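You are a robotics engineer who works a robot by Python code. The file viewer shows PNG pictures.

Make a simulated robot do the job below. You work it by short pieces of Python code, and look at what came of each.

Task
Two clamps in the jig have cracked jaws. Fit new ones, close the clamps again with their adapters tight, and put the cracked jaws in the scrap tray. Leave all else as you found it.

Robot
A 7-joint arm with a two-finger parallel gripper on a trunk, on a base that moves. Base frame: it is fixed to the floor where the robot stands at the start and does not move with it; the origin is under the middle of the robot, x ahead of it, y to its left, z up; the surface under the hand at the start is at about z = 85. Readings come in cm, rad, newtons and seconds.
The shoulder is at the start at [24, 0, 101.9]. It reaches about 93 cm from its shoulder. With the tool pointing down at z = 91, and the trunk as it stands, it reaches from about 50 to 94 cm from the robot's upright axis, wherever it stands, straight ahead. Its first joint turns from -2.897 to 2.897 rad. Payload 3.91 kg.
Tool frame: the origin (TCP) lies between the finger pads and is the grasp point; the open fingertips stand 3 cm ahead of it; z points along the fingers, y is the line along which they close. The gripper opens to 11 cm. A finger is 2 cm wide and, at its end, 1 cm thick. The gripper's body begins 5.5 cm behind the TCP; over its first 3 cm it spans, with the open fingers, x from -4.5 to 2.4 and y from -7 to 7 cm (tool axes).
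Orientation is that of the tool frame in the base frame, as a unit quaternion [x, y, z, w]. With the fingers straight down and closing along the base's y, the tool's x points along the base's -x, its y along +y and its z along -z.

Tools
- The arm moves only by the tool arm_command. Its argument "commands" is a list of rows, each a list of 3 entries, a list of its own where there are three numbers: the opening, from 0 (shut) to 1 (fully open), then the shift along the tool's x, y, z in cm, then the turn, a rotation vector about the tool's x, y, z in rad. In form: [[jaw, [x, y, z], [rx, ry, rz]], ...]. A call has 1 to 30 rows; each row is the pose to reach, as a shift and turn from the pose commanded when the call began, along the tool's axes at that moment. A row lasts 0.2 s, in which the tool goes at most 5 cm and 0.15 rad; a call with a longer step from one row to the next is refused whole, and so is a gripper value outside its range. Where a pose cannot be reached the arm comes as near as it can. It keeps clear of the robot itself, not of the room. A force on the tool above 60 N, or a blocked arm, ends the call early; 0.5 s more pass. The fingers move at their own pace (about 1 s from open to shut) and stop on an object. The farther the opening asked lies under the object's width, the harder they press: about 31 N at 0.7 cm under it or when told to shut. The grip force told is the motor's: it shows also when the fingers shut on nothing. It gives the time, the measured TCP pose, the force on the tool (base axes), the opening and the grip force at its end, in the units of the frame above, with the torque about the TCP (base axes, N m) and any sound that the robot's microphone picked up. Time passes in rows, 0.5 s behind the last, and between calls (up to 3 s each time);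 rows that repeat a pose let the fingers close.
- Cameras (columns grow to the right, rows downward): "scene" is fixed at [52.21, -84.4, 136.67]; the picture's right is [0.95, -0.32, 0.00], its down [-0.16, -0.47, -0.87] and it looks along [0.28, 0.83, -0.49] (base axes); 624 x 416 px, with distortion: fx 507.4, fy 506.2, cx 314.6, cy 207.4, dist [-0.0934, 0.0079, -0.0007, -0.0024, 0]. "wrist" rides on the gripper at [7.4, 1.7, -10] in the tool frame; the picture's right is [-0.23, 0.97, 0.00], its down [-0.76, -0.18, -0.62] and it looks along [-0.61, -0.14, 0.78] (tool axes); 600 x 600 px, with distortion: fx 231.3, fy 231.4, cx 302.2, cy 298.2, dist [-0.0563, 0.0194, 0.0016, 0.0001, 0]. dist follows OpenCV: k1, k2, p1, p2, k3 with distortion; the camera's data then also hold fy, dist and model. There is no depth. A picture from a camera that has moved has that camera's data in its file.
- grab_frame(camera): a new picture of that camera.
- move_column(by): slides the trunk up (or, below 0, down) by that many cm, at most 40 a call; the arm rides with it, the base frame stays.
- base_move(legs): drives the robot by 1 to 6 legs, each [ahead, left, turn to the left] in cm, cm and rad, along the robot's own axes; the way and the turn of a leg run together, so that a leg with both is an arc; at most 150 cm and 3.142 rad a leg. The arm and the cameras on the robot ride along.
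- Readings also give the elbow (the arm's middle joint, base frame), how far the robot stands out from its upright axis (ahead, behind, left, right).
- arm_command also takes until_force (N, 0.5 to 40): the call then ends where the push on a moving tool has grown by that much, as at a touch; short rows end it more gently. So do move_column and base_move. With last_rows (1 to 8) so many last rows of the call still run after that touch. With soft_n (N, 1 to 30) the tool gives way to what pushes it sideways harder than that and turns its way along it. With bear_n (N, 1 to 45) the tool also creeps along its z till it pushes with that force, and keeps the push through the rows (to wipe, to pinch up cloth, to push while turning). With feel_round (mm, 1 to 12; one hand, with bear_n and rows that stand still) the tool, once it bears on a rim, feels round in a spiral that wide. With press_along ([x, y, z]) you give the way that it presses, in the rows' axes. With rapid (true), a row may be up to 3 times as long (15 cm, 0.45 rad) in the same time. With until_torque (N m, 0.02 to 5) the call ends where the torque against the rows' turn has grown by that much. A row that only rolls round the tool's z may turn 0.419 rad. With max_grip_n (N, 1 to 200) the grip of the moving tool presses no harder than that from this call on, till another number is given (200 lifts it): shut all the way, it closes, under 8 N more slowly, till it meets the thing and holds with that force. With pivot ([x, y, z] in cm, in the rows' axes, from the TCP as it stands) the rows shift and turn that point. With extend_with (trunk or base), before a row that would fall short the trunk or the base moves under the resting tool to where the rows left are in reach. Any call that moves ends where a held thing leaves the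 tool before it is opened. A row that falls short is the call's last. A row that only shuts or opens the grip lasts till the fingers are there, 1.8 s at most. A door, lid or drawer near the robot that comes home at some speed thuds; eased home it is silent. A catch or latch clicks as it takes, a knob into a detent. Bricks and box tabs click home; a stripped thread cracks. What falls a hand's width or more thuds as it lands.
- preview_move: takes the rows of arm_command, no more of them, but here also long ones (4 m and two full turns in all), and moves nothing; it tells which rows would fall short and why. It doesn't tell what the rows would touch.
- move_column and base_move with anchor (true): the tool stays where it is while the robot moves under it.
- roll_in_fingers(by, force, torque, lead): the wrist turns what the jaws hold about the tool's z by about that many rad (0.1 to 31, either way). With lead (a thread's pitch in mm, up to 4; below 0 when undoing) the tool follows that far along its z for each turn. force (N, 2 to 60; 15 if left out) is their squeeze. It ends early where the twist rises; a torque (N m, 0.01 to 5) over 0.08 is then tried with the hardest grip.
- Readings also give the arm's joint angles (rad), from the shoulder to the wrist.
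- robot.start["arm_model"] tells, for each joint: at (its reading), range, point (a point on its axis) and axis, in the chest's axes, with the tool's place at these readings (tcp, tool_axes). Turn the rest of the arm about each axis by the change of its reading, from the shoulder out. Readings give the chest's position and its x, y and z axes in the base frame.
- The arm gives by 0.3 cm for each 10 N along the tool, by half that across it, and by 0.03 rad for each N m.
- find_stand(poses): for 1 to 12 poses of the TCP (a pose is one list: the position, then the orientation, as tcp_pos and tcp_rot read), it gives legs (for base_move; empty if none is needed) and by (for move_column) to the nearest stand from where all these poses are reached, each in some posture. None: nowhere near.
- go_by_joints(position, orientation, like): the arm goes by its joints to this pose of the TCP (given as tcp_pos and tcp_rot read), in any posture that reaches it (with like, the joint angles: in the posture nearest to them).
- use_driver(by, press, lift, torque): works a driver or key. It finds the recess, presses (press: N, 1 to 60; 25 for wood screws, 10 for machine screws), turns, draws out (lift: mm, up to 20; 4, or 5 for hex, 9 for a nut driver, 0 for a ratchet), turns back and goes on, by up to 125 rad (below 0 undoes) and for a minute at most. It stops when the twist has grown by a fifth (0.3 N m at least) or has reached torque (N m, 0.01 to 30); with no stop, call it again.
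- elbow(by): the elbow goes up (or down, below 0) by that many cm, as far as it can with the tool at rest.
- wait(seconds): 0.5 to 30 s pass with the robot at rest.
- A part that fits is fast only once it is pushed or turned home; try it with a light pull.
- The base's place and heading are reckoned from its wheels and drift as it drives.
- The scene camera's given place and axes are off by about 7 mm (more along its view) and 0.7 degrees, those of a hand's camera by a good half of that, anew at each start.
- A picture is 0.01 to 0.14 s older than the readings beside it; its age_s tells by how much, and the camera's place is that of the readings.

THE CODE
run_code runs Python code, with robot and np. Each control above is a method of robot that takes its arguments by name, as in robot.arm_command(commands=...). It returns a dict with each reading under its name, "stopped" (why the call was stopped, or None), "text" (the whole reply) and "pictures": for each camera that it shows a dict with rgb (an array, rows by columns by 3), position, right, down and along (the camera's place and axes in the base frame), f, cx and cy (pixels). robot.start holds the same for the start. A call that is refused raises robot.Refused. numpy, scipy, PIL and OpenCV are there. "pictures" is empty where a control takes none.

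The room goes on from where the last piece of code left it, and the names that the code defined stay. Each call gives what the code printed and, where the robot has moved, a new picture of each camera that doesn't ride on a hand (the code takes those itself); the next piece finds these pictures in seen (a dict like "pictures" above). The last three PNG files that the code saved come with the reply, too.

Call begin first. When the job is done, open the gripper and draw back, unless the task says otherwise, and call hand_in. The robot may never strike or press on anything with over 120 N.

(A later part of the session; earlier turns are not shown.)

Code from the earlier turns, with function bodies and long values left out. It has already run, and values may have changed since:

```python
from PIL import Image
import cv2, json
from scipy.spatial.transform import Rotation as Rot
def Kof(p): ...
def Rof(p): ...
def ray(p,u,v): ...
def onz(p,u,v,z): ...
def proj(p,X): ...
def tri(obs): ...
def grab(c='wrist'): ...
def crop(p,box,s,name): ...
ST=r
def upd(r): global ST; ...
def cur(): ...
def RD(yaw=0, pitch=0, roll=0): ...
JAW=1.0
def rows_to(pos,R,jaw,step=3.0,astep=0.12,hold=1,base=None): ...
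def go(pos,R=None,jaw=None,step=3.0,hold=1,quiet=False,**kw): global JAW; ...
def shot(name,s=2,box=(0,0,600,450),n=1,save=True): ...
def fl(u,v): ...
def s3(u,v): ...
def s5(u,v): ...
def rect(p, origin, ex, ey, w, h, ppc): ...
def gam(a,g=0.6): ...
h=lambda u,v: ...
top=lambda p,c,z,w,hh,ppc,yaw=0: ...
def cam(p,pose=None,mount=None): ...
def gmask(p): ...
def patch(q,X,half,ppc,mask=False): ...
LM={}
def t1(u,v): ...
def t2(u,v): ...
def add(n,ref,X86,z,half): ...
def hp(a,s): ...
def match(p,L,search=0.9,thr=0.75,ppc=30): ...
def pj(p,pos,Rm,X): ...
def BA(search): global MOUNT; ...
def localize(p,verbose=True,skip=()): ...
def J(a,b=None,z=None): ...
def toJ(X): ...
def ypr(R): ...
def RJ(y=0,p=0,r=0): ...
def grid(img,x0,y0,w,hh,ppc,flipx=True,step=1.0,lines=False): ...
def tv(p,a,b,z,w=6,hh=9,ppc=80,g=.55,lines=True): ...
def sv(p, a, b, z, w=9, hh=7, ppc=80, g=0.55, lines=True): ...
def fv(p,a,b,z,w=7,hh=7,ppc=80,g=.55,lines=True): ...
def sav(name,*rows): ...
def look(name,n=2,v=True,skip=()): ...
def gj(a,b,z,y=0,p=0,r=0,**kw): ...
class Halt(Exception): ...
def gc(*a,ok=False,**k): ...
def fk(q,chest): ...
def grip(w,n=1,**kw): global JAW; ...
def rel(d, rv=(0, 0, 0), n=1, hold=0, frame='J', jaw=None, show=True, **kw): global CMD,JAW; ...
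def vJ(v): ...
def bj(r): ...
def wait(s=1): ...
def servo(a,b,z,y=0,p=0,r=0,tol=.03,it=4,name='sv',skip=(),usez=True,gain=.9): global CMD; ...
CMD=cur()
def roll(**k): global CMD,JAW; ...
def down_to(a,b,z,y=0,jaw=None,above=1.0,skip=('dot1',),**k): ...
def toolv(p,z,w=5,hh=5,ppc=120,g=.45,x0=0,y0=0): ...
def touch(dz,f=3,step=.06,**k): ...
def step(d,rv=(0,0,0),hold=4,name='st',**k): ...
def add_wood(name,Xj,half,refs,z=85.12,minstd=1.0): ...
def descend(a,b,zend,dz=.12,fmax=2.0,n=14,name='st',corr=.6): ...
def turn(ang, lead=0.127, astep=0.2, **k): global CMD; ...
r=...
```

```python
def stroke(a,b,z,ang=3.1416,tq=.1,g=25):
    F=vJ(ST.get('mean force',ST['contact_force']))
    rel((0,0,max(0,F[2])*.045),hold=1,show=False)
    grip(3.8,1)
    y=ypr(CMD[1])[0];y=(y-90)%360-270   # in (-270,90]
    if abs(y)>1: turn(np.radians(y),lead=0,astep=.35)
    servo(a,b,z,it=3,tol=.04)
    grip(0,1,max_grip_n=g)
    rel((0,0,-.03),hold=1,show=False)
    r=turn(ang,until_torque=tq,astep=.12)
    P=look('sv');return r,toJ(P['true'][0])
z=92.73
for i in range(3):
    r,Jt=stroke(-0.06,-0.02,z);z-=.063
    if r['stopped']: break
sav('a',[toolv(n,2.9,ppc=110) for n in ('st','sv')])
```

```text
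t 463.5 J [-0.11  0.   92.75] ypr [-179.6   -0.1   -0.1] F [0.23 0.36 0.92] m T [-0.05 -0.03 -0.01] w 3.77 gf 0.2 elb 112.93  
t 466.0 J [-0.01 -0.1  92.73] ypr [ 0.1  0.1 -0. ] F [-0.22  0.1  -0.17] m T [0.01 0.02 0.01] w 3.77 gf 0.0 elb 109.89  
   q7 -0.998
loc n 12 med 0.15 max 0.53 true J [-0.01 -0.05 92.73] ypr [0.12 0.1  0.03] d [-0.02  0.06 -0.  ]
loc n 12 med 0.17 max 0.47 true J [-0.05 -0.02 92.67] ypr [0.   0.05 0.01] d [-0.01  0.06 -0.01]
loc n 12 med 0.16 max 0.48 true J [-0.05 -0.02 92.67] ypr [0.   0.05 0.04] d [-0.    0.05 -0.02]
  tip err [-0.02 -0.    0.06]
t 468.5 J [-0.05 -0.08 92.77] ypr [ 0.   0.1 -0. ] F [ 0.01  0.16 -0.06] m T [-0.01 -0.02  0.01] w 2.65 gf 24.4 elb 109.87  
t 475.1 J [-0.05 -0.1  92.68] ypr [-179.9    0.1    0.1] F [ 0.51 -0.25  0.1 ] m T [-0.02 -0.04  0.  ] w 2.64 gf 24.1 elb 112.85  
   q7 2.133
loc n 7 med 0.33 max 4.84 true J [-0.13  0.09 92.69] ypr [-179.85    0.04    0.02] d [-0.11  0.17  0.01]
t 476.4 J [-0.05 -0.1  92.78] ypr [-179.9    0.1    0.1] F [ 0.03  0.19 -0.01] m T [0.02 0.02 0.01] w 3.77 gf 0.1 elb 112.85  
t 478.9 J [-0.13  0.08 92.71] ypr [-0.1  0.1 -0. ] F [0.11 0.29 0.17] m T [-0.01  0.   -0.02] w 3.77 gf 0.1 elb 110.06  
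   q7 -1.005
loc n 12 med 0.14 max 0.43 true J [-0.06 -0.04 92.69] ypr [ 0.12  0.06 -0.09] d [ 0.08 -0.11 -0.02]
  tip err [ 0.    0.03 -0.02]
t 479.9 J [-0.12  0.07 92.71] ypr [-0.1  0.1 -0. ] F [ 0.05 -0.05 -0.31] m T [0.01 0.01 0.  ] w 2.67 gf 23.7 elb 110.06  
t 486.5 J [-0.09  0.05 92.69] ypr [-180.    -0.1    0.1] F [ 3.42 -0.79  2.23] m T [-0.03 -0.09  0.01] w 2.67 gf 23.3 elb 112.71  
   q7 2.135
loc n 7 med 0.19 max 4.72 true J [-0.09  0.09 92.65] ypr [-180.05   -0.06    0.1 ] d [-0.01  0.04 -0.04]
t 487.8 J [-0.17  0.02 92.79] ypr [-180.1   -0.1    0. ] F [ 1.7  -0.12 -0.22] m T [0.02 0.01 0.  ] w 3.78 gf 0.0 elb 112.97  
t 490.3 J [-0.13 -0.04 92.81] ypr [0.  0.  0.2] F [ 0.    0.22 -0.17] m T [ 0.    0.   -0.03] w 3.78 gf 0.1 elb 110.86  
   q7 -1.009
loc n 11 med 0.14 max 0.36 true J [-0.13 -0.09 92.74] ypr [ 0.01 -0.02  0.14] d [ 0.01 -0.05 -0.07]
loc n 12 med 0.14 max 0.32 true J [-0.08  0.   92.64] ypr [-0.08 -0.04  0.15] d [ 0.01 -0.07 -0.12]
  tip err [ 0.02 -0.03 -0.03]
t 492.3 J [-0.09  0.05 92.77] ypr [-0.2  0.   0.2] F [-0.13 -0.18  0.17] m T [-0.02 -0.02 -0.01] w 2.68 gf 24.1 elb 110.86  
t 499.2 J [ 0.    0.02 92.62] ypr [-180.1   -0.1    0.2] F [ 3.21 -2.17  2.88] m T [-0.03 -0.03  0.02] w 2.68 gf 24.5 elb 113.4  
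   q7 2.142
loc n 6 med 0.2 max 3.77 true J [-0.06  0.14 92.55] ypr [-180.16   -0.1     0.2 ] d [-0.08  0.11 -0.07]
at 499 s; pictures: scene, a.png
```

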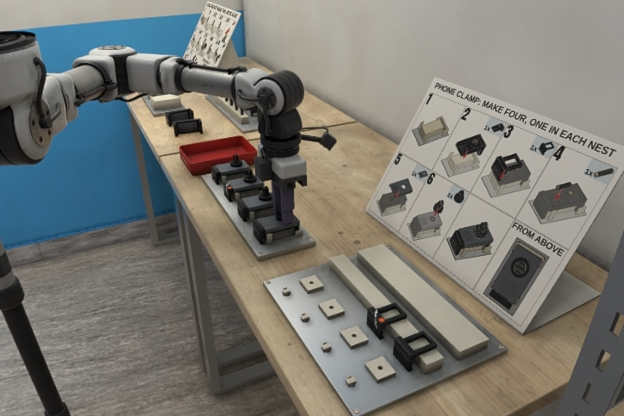

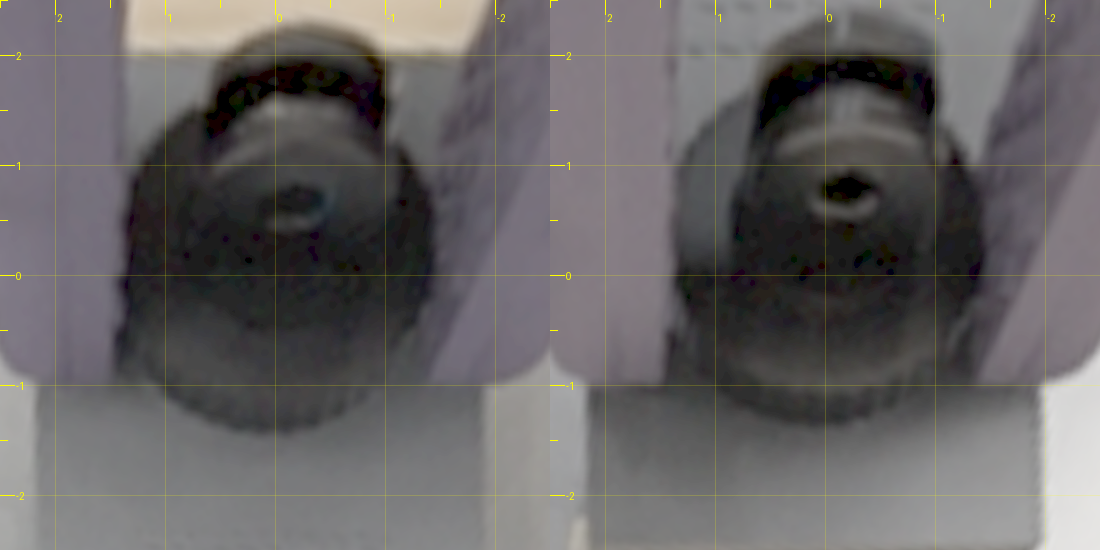

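```python
def letgo():
    F=vJ(ST.get('mean force',ST['contact_force']))
    rel((0,0,max(0,F[2])*.045),hold=1,show=False)
    grip(4.0,1)
    y=ypr(CMD[1])[0];y=(y-90)%360-270
    if abs(y)>1: turn(np.radians(y),lead=0,astep=.35)
letgo()
rel((0,0,4),n=3)
gj(-3,0,96.5,jaw=7/11,hold=2);look('u3',n=3)
gj(0,-3,96.5,45,quiet=True)
gj(-1,-7,95,90,hold=2);look('u4',n=3)
gj(0,0,96.5,0,jaw=4.0/11,quiet=True)
sav('a',[tv(n,-2,0,89.45,w=5,hh=8,ppc=100) for n in('u1','u2','u3')],[sv('u4',0,0,90.5,w=5,hh=5,ppc=140),sv('in4',0,9.03,90.5,w=5,hh=5,ppc=140)])
```

```text
t 500.6 J [ 0.03 -0.15 92.63] ypr [-179.9    0.     0.2] F [ 0.24 -0.21 -0.13] m T [ 0.01 -0.01 -0.02] w 4.05 gf 0.1 elb 113.21  
t 503.1 J [-0.01  0.13 92.62] ypr [ 0.4  0.1 -0. ] F [ 0.07 -0.16  0.07] m T [-0.02 -0.02  0.  ] w 4.05 gf 0.1 elb 109.45  
   q7 -0.997
t 504.1 J [-0.02  0.31 96.68] ypr [0.2 0.1 0.1] F [-0.49 -0.64 -0.4 ]  T [-0.    0.04  0.03] w 4.05 gf 0.1 elb 111.76  
t 505.1 J [-2.89 -0.07 96.5 ] ypr [0.2 0.1 0.1] F [-0.36 -0.25  0.5 ] m T [0.   0.03 0.01] w 6.97 gf 0.1 elb 113.36  
loc n 15 med 0.14 max 0.39 true J [-2.89 -0.09 96.5 ] ypr [0.18 0.07 0.07] d [ 0.   -0.02 -0.  ]
t 508.7 J [-1.02 -7.23 94.79] ypr [90.2  0.1 -0.2] F [0.14 0.11 0.05] m T [0.   0.02 0.04] w 6.97 gf 0.1 elb 112.64  
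loc n 8 med 0.13 max 0.36 true J [-0.9  -7.11 94.72] ypr [90.1   0.12 -0.26] d [ 0.1   0.14 -0.07]
at 512 s; pictures: scene, a.png
```

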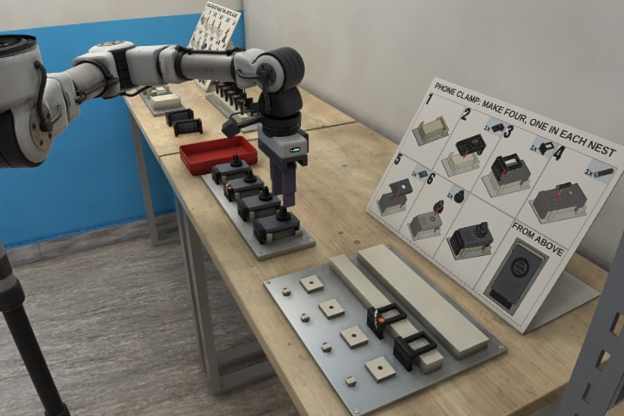

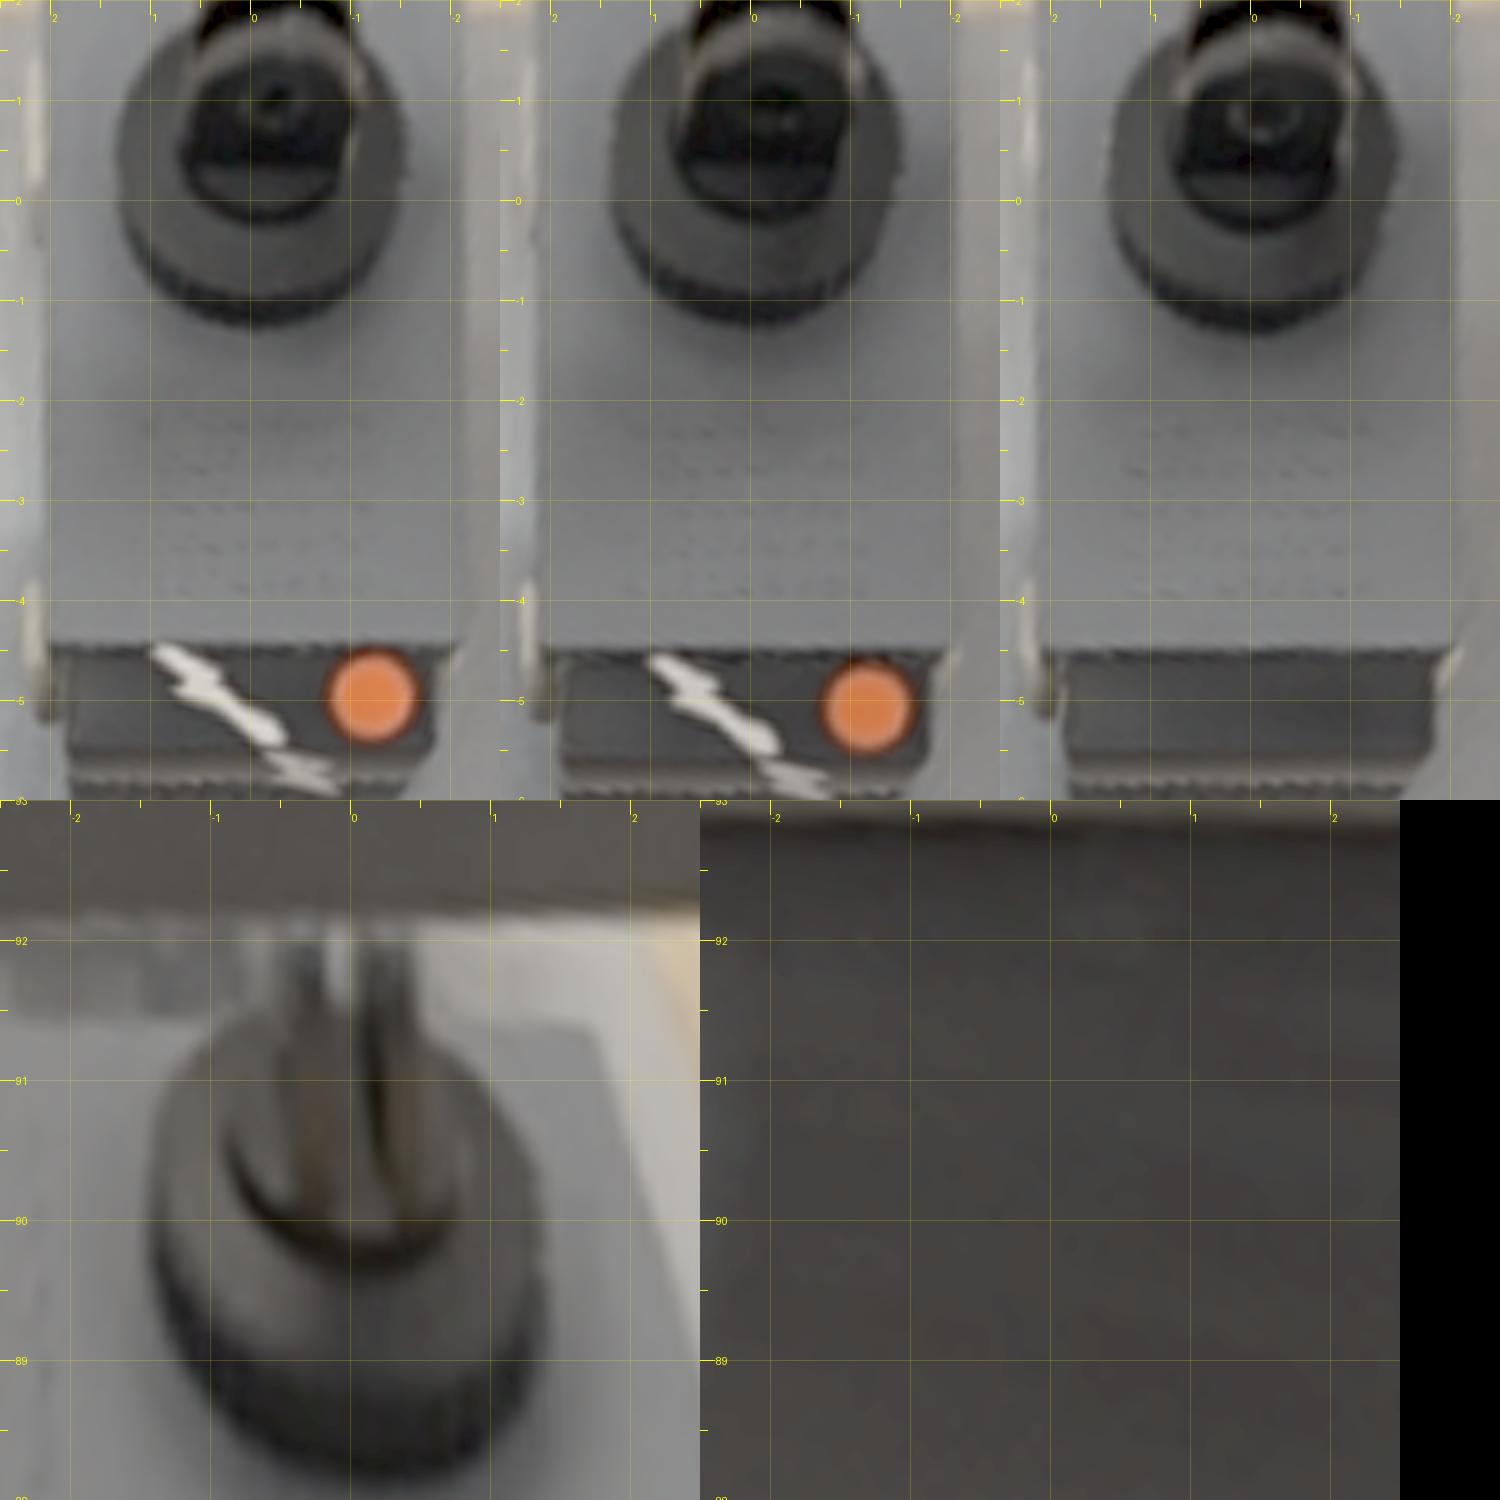

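```python
down_to(-0.06,-0.04,92.56,skip=(),it=3)
grip(0,1,max_grip_n=25)
rel((0,0,-.03),hold=1,show=False)
r=turn(3.1416,until_torque=.08,astep=.12)
if not r['stopped']:
    r,Jt=stroke(-0.06,-0.04,92.52,ang=2.4,tq=.08,g=200)
if not r['stopped']:
    for i in range(14):
        r=turn(.1,astep=.1)
        if r['stopped'] or r['torque'][2]>.09: break
P=look('sv')
sav('a',[toolv(n,2.9,ppc=110) for n in ('g1','sv')])
```

```text
loc n 11 med 0.14 max 0.73 true J [-0.24 -0.27 93.4 ] ypr [ 0.11  0.   -0.14] d [ 0.02 -0.07 -0.09]
loc n 12 med 0.15 max 0.63 true J [-0.   -0.01 92.88] ypr [ 0.15  0.01 -0.1 ] d [ 0.03  0.02 -0.01]
loc n 12 med 0.17 max 0.32 true J [ 0.   -0.02 92.62] ypr [ 0.14  0.02 -0.1 ] d [-0.01 -0.05  0.03]
loc n 12 med 0.17 max 0.47 true J [-0.   -0.04 92.62] ypr [ 0.14  0.01 -0.1 ] d [-0.01 -0.05  0.04]
  tip err [-0.06  0.   -0.06]
t 515.9 J [-0.03  0.02 92.6 ] ypr [ 0.1 -0.   0. ] F [-0.12 -0.13  0.3 ] m T [ 0.02 -0.01  0.  ] w 2.67 gf 22.5 elb 111.83  
t 522.5 J [ 0.04 -0.05 92.5 ] ypr [-179.9    0.1    0.1] F [ 1.2  -0.29  2.16] m T [-0.01  0.    0.02] w 2.67 gf 23.2 elb 114.25  
   q7 2.135
t 523.8 J [ 0.04 -0.05 92.49] ypr [-179.8    0.2    0.1] F [-0.15  0.29  0.15] m T [ 0.01 -0.01  0.01] w 3.78 gf 0.1 elb 114.25  
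t 526.3 J [-0.03  0.07 92.73] ypr [ 0.  -0.  -0.1] F [0.02 0.06 0.53] m T [0.02 0.02 0.03] w 3.78 gf 0.0 elb 111.99  
   q7 -1.005
loc n 12 med 0.16 max 0.44 true J [-0.05  0.02 92.64] ypr [ 0.11 -0.12 -0.03] d [-0.01 -0.06 -0.09]
loc n 12 med 0.17 max 0.43 true J [-0.04  0.02 92.53] ypr [ 0.03 -0.08 -0.04] d [ 0.06  0.06 -0.07]
loc n 12 med 0.14 max 0.43 true J [ 0.01 -0.12 92.53] ypr [ 0.04 -0.09 -0.04] d [ 0.07 -0.08 -0.06]
  tip err [-0.06  0.08 -0.01]
t 528.5 J [-0.06 -0.04 92.59] ypr [ 0.  -0.  -0.1] F [-0.19  0.06 -0.33] m T [-0.   -0.02  0.02] w 2.65 gf 31.0 elb 112.11  
t 534.4 J [-0.05 -0.05 92.55] ypr [-137.5    0.1   -0.2] F [-0.65  0.48  0.18] m T [-0.01  0.02  0.06] w 2.65 gf 31.0 elb 113.88  
   q7 1.389
loc n 11 med 0.11 max 0.64 true J [-0.1  -0.03 92.48] ypr [-137.41    0.03   -0.25] d [-0.06  0.01 -0.07]
t 535.2 J [-0.05 -0.05 92.55] ypr [-142.9   -0.    -0.1] F [-0.1   0.01  0.11] m T [0.   0.01 0.01] w 2.65 gf 31.0 elb 113.88  
   q7 1.484
t 536.1 J [-0.06 -0.05 92.54] ypr [-148.6    0.    -0.3] F [-0.47  0.38  2.67] m T [-0.03 -0.04  0.08] w 2.65 gf 30.9 elb 113.89  
   q7 1.583
t 537.0 J [-0.07 -0.03 92.54] ypr [-154.3   -0.    -0.1] F [ 0.13 -0.01  2.68] m T [-0.01  0.    0.07] w 2.65 gf 31.1 elb 113.97  
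   q7 1.682
t 537.9 J [-0.05 -0.02 92.48] ypr [-160.    -0.1    0. ] F [ 2.65 -0.58  2.19] m T [-0.04  0.05  0.07] w 2.65 gf 31.0 elb 113.75  
   q7 1.782
t 538.8 J [-0.08 -0.01 92.49] ypr [-165.8   -0.1   -0.1] F [ 2.87 -1.53  0.22] m T [-0.09 -0.14  0.1 ] w 2.65 gf 30.7 elb 113.75  
   q7 1.885
loc n 6 med 0.24 max 1.26 true J [-0.17  0.02 92.49] ypr [-165.83   -0.17   -0.15] d [-0.09  0.02  0.  ]
at 539 s; pictures: scene, a.png
```

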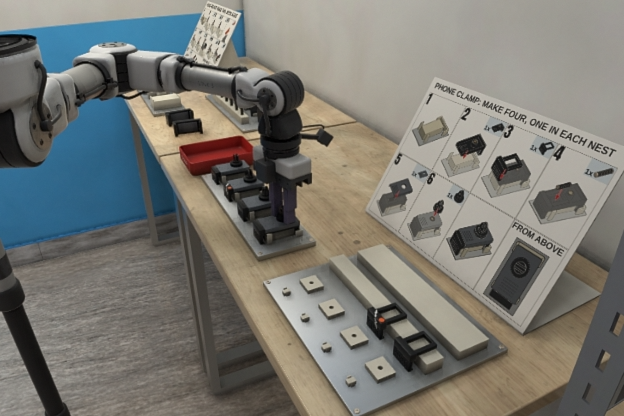

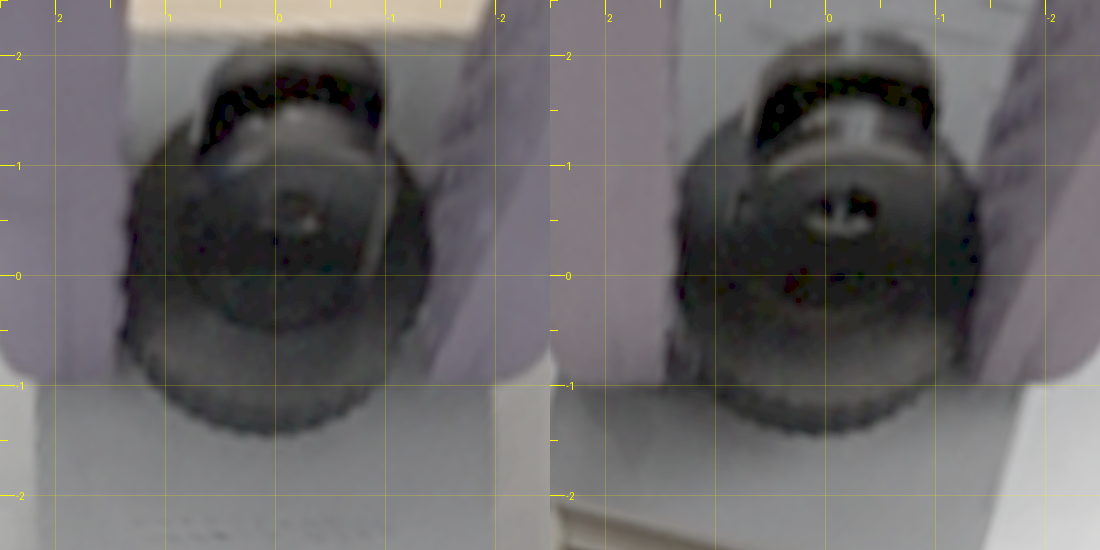

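```python
def tq(n=4):
    T=[];
    for i in range(n): r=upd(robot.wait(seconds=.5));T.append(r['torque'][2])
    return float(np.mean(T))
print(tq())
for i in range(9):
    r=turn(.07,astep=.1);t=(tq(3)*3+r['torque'][2])/4;print('   torque',round(t,3))
    if r['stopped'] or t>.15 or 'heard' in r: break
P=look('sv')
sav('a',[toolv(n,2.9,ppc=110) for n in ('g1','sv')])
```

```text
0.06
t 541.7 J [-0.08 -0.01 92.5 ] ypr [-170.1   -0.1    0. ] F [ 0.38 -0.51 -0.2 ] m T [ 0.01 -0.01  0.08] w 2.65 gf 31.0 elb 113.75  
   q7 1.957
   torque 0.06
t 544.1 J [-0.1   0.   92.51] ypr [-174.    -0.3    0.2] F [ 2.19 -1.3   0.21] m T [-0.03 -0.08  0.09] w 2.65 gf 31.3 elb 113.55  
   q7 2.025
   torque 0.073
t 546.5 J [-0.1  -0.05 92.6 ] ypr [-177.8    0.     0.1] F [-0.33 -2.33  0.12] m T [-0.1   0.05  0.06] w 2.65 gf 30.7 elb 113.75  
   q7 2.1
   torque 0.088
t 548.9 J [-0.12 -0.02 92.53] ypr [-182.1    0.     0.3] F [-1.21 -2.33  0.13] m T [-0.09  0.02  0.11] w 2.65 gf 31.4 elb 113.66  
   q7 2.173
   torque 0.062
t 551.3 J [-0.12 -0.05 92.51] ypr [-186.     0.     0.2] F [ 0.29 -0.73  2.51] m T [0.02 0.05 0.11] w 2.65 gf 30.8 elb 113.53  
   q7 2.239
   torque 0.062
t 553.7 J [-0.13 -0.07 92.49] ypr [170.4   0.2   0. ] F [1.17 1.08 2.84] m T [ 0.11 -0.01  0.12] w 2.65 gf 31.2 elb 113.55  
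   q7 2.302
   torque 0.068
t 556.1 J [-0.13 -0.07 92.49] ypr [166.4   0.   -0.2] F [1.02 0.35 2.4 ] m T [ 0.02 -0.01  0.21] w 2.65 gf 31.1 elb 113.55  
   q7 2.37
   torque 0.1
t 558.5 J [-0.   -0.07 92.53] ypr [162.2  -0.    0. ] F [0.2  0.12 2.34] m T [-0.02  0.03  0.13] w 2.65 gf 30.3 elb 113.55  
   q7 2.443
   torque 0.103
t 560.9 J [-0.   -0.07 92.53] ypr [158.1  -0.1  -0. ] F [-0.17 -0.38  0.1 ] m T [ 0.05 -0.03  0.16] w 2.65 gf 30.7 elb 113.83  
   q7 2.513
   torque 0.098
loc n 13 med 0.14 max 1.46 true J [-0.11  0.09 92.48] ypr [158.09  -0.11  -0.14] d [-0.13  0.14 -0.05]
at 562 s; pictures: scene, a.png
```

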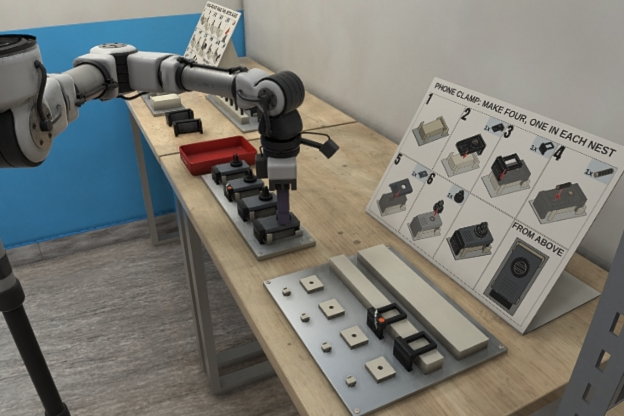

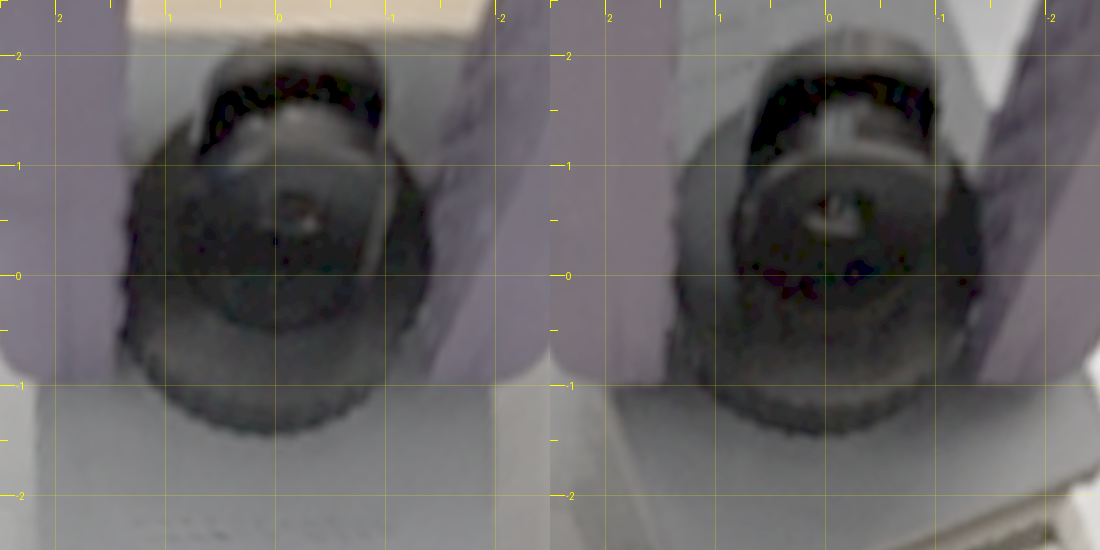

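```python
letgo()
rel((0,0,4),n=3)
gj(5,-1.5,97,hold=2);look('k1f',n=3)
r=upd(robot.elbow(by=6));bj(r);CMD=cur()
B3=18.04
gj(5,B3-1.5,97,hold=2);look('k3b',n=3)
D3=LM.pop('dot3')
gj(0,B3,96.5,jaw=4.2/11,quiet=True)
down_to(0,B3-.05,92.47,skip=(),it=4)
print(ST['joint angles'],ST['elbow'])
sav('a',[tv('k1f',-1.5,0,89.45,ppc=100),tv('k3b',-1.5,B3,89.45,ppc=100),tv('sv',-1.5,B3,89.45,ppc=100)])
```

```text
t 563.9 J [-0.   -0.07 92.53] ypr [158.   -0.1  -0. ] F [ 0.08  0.04 -0.23] m T [ 0.03 -0.    0.01] w 4.06 gf 0.1 elb 113.59  {'heard': 'pop'}
t 566.8 J [-0.03 -0.17 92.55] ypr [ 0.2 -0.1  0. ] F [ 0.21 -0.06  0.08] m T [-0.03 -0.03  0.  ] w 4.06 gf 0.1 elb 111.98  
   q7 -1.014
t 567.8 J [-0.06  0.02 96.39] ypr [ 0.1 -0.1  0. ] F [1.05 0.26 0.5 ]  T [-0.03 -0.01 -0.04] w 4.06 gf 0.0 elb 113.6  
t 568.8 J [ 5.11 -1.44 96.86] ypr [ 0.1 -0.1  0. ] F [ 0.56 -0.3   0.12] m T [0.   0.02 0.02] w 4.06 gf 0.1 elb 113.82  
loc n 13 med 0.11 max 0.45 true J [ 5.11 -1.49 96.9 ] ypr [ 0.05 -0.08 -0.02] d [ 0.01 -0.05  0.04]
t 569.7 J [ 5.15 -1.49 96.84] ypr [ 0.1 -0.1  0. ] F [ 0.32 -1.36 -0.2 ]  T [ 0.03 -0.    0.02] w 4.06 gf 0.0 elb 119.35  
t 571.5 J [ 5.   16.51 97.11] ypr [ 0.1 -0.1 -0.1] F [-0.17  0.7   0.23] m T [-0.02  0.01  0.03] w 4.06 gf 0.0 elb 118.68  
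loc n 9 med 0.14 max 0.62 true J [ 5.06 16.47 97.16] ypr [ 0.09 -0.05 -0.1 ] d [ 0.06 -0.03  0.05]
loc n 5 med 0.08 max 0.28 true J [-0.21 17.64 93.65] ypr [0.15 0.17 0.02] d [ 0.03 -0.01 -0.05]
loc n 2 med 0.03 max 0.05 true J [ 0.02 18.12 92.75] ypr [ 0.15  0.24 -0.04] d [-0.02  0.03  0.04]
loc n 2 med 0.03 max 0.05 true J [-0.04 18.02 92.46] ypr [ 0.14  0.24 -0.02] d [-0.02  0.08  0.06]
  tip err [ 0.02 -0.03  0.01]
[-1.604, 1.648, 1.656, 1.984, -1.606, -1.459, -0.517] [35.16, 21.27, 117.05]
at 575 s; pictures: scene, a.png
```

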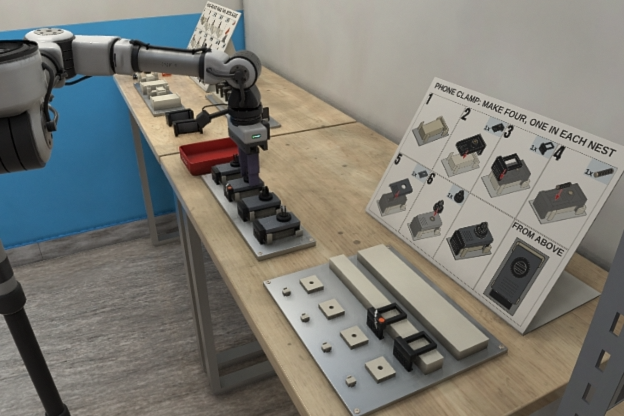

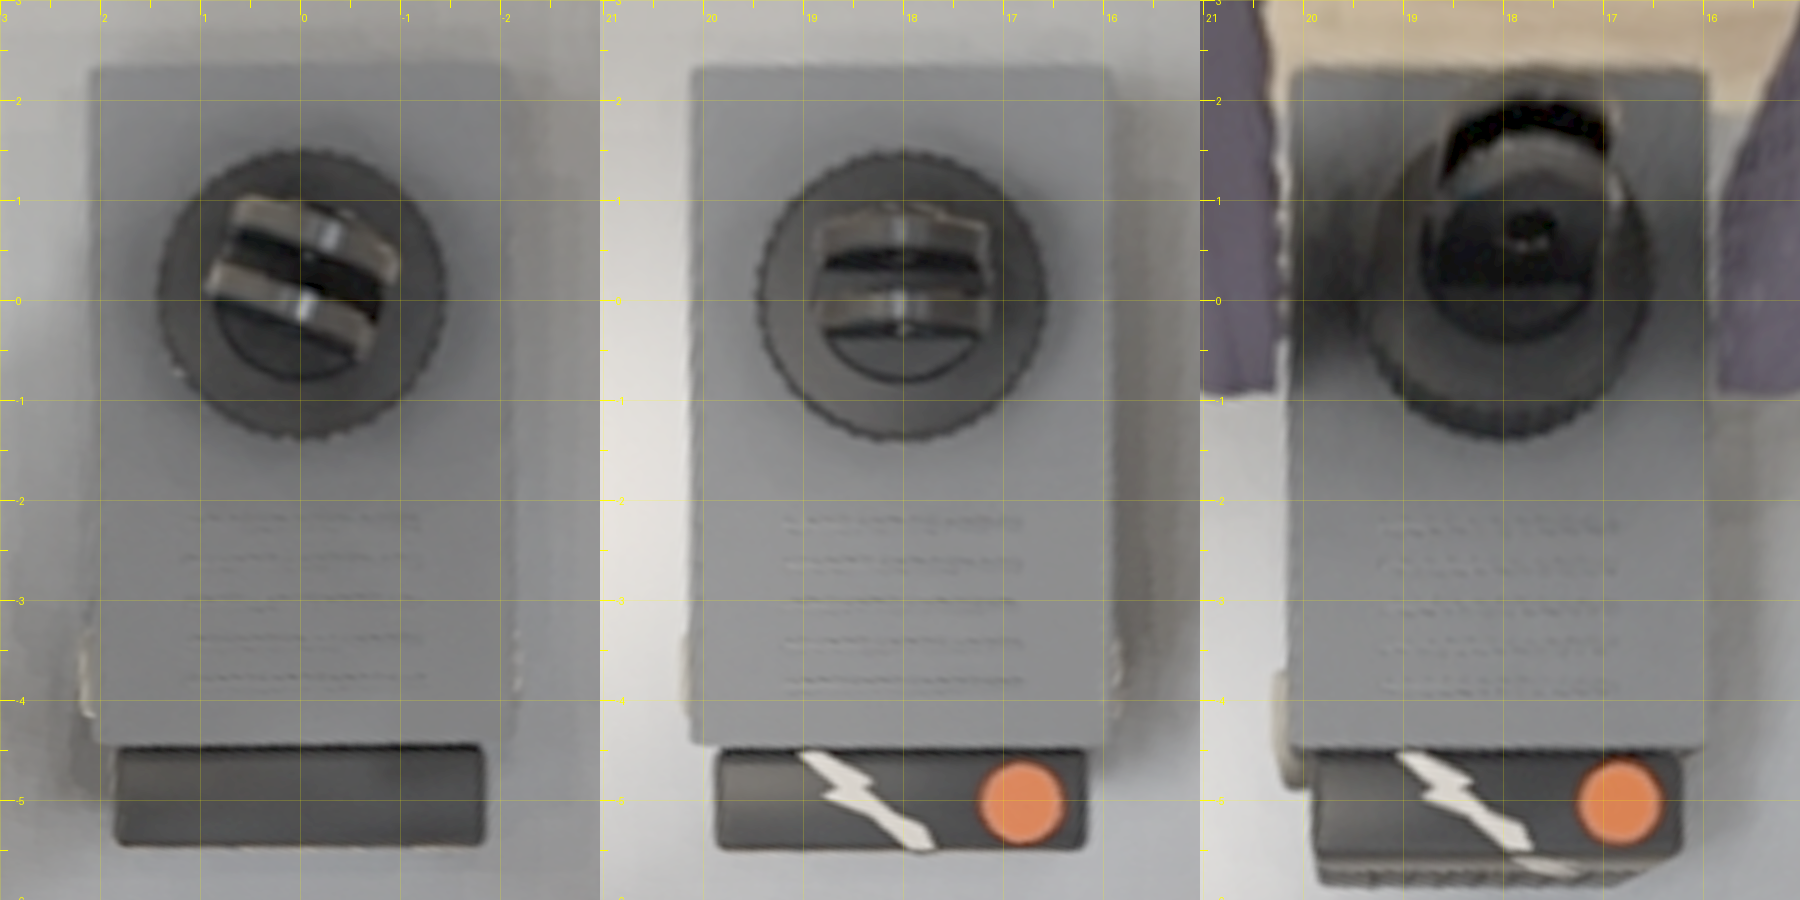

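```python
SND=[]
def upd(r):
    global ST
    if 'tcp_pos' in r: ST=r
    if 'heard' in r: SND.append((r.get('time'),r['heard']));print('   *** HEARD',r['heard'],'at',r.get('time'))
    return r
rel((0,0,4.2),n=3)
gj(-1,0,96.7,jaw=3.3/11,quiet=True)
down_to(-1,-0.06,92.55,skip=(),it=2,above=1.5)
look('pc0',n=3)
for i in range(8):
    r=step((0,0,-.1),name='pc1')
    if r['F'][2]>7: break
look('pc1',n=3)
step((0,0,.4));step((0,0,.4),name='pc2')
sav('a',[tv(n,-1.5,0,89.45,ppc=100) for n in ('pc0','pc1','pc2')])
```

```text
t 576.5 J [-0.01 18.12 96.88] ypr [ 0.   0.2 -0. ] F [ 0.4  -0.76 -0.5 ]  T [0.04 0.01 0.  ] w 4.15 gf 0.1 elb 118.78  
loc n 12 med 0.11 max 0.34 true J [-1.11 -0.39 94.07] ypr [0.09 0.18 0.01] d [-0.03 -0.02  0.07]
loc n 11 med 0.16 max 0.42 true J [-1.02  0.04 92.94] ypr [0.15 0.19 0.01] d [ 0.11  0.   -0.12]
loc n 11 med 0.15 max 0.43 true J [-0.98 -0.08 92.53] ypr [0.14 0.19 0.02] d [ 0.01  0.05 -0.1 ]
  tip err [-0.03  0.02  0.02]
loc n 11 med 0.16 max 0.43 true J [-0.98 -0.08 92.53] ypr [0.14 0.19 0.01] d [ 0.01  0.05 -0.1 ]
true [-0.98 -0.08 92.54] [0.14 0.2  0.02] F [-0.14 -0.03  0.17] T [-0.01  0.01 -0.03] w 3.25  
true [-0.98 -0.08 92.44] [0.15 0.2  0.02] F [ 0.02 -0.21  0.  ] T [0.01 0.05 0.01] w 3.25  
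   *** HEARD snap at 584.0
true [-1.03 -0.05 92.3 ] [0.13 0.14 0.  ] F [-0.34  0.21  0.51] T [-0.   -0.01  0.05] w 3.25  {'heard': 'snap'}
true [-1.03 -0.04 92.3 ] [ 0.12  0.16 -0.02] F [0.12 0.4  2.71] T [-0.03  0.02  0.01] w 3.25  
true [-1.03 -0.06 92.29] [ 0.12  0.17 -0.01] F [0.09 0.29 4.89] T [0.   0.02 0.  ] w 3.25  
true [-1.03 -0.06 92.28] [ 0.12  0.18 -0.01] F [0.38 0.14 6.97] T [ 0.02  0.05 -0.01] w 3.25  
true [-1.03 -0.06 92.29] [ 0.12  0.18 -0.01] F [-0.33  0.17  7.24] T [-0.01  0.    0.01] w 3.25  
loc n 11 med 0.16 max 0.43 true J [-1.02 -0.05 92.29] ypr [ 0.11  0.18 -0.01] d [ 0.   -0.11  0.06]
   *** HEARD pop at 589.5
true [-1.03 -0.06 92.3 ] [0.13 0.14 0.01] F [-0.09 -0.05  0.32] T [-0.   -0.02  0.  ] w 3.25  {'heard': 'pop'}
true [-1.12 -0.01 92.74] [0.15 0.21 0.03] F [ 0.13 -0.42  0.11] T [-0.01 -0.02  0.04] w 3.25
at 591 s; pictures: scene, a.png
```

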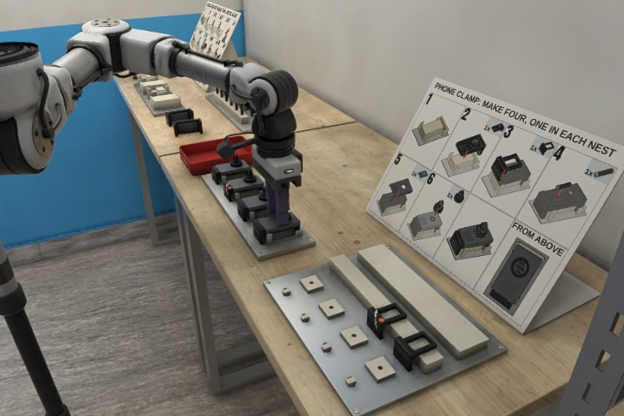

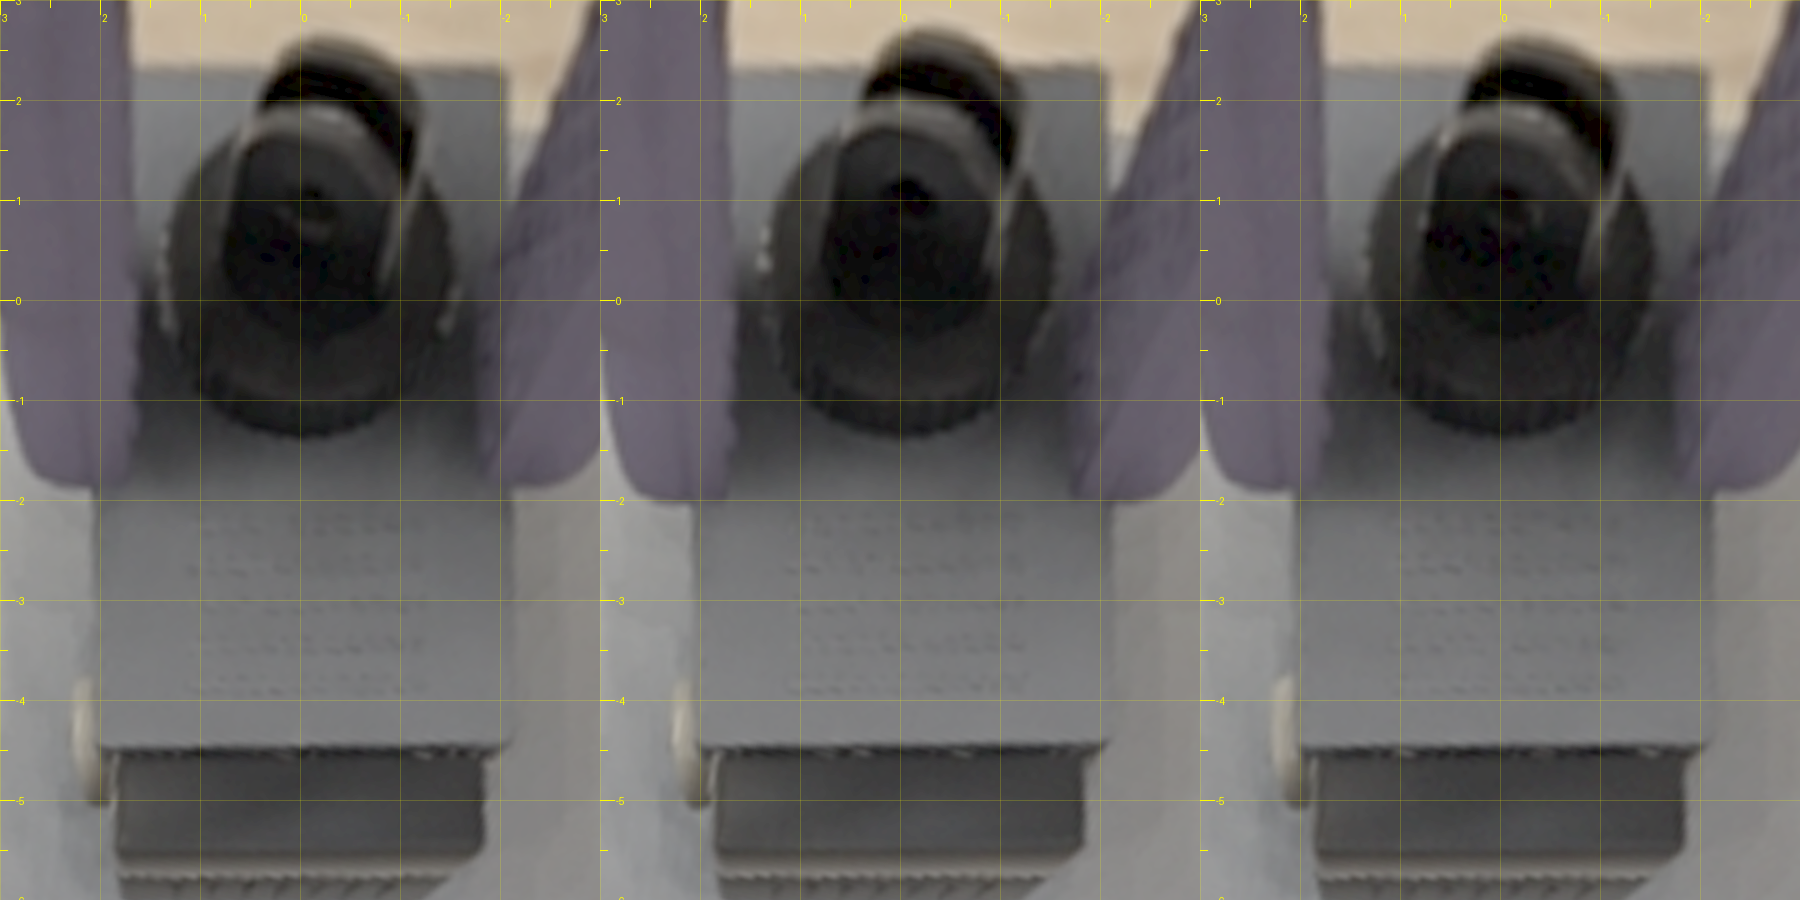

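```python
rel((0,0,4),n=3)
gj(-1,B3,97,jaw=4.2/11,hold=2);look('ref3a',n=4)
gj(-4,B3,95.6,hold=2);look('ref3b',n=4)
gj(0,B3,95.6,hold=1,quiet=True);gj(0,B3,94,hold=2);P=look('ref3c',n=4)
im=cv2.resize(P['rgb'][:400],None,fx=2.5,fy=2.5,interpolation=cv2.INTER_CUBIC)
for n,L in LM.items():
    if match(P,L,.35) is not None:
        u,v=proj(cam(P),L['X'])[0]*2.5;cv2.circle(im,(int(u),int(v)),10,(0,255,0),2)
Image.fromarray(im).save('a.png')
sav('b',tv('ref3a',-4,B3,85.12,w=36,hh=22,ppc=42,g=.8,lines=False))
```

```text
t 591.7 J [-1.19  0.02 96.69] ypr [0.  0.2 0.1] F [-0.55 -0.33 -0.4 ]  T [ 0.01  0.04 -0.03] w 3.25 gf 0.1 elb 120.13  
t 593.5 J [-1.41 18.07 97.2 ] ypr [ 0.   0.2 -0. ] F [-0.21  0.22  0.03] m T [-0.04  0.02 -0.02] w 4.15 gf 0.1 elb 118.86  
loc n 12 med 0.1 max 1.06 true J [-1.36 18.1  97.18] ypr [0.19 0.19 0.01] d [ 0.04  0.03 -0.02]
t 594.3 J [-4.09 18.08 95.81] ypr [0.  0.2 0.1] F [-0.14 -0.26  0.26] m T [0.01 0.03 0.03] w 4.15 gf 0.0 elb 118.57  
loc n 7 med 0.21 max 0.71 true J [-4.09 18.14 95.78] ypr [0.19 0.34 0.06] d [-0.01  0.05 -0.03]
t 595.8 J [-0.13 18.1  94.15] ypr [0.  0.1 0.1] F [-0.13  0.03 -0.27] m T [ 0.01 -0.    0.  ] w 4.15 gf 0.0 elb 117.34  
loc n 5 med 0.16 max 0.31 true J [-0.09 18.08 94.22] ypr [0.17 0.17 0.04] d [ 0.04 -0.01  0.07]
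at 596 s; pictures: scene, a.png, b.png
```

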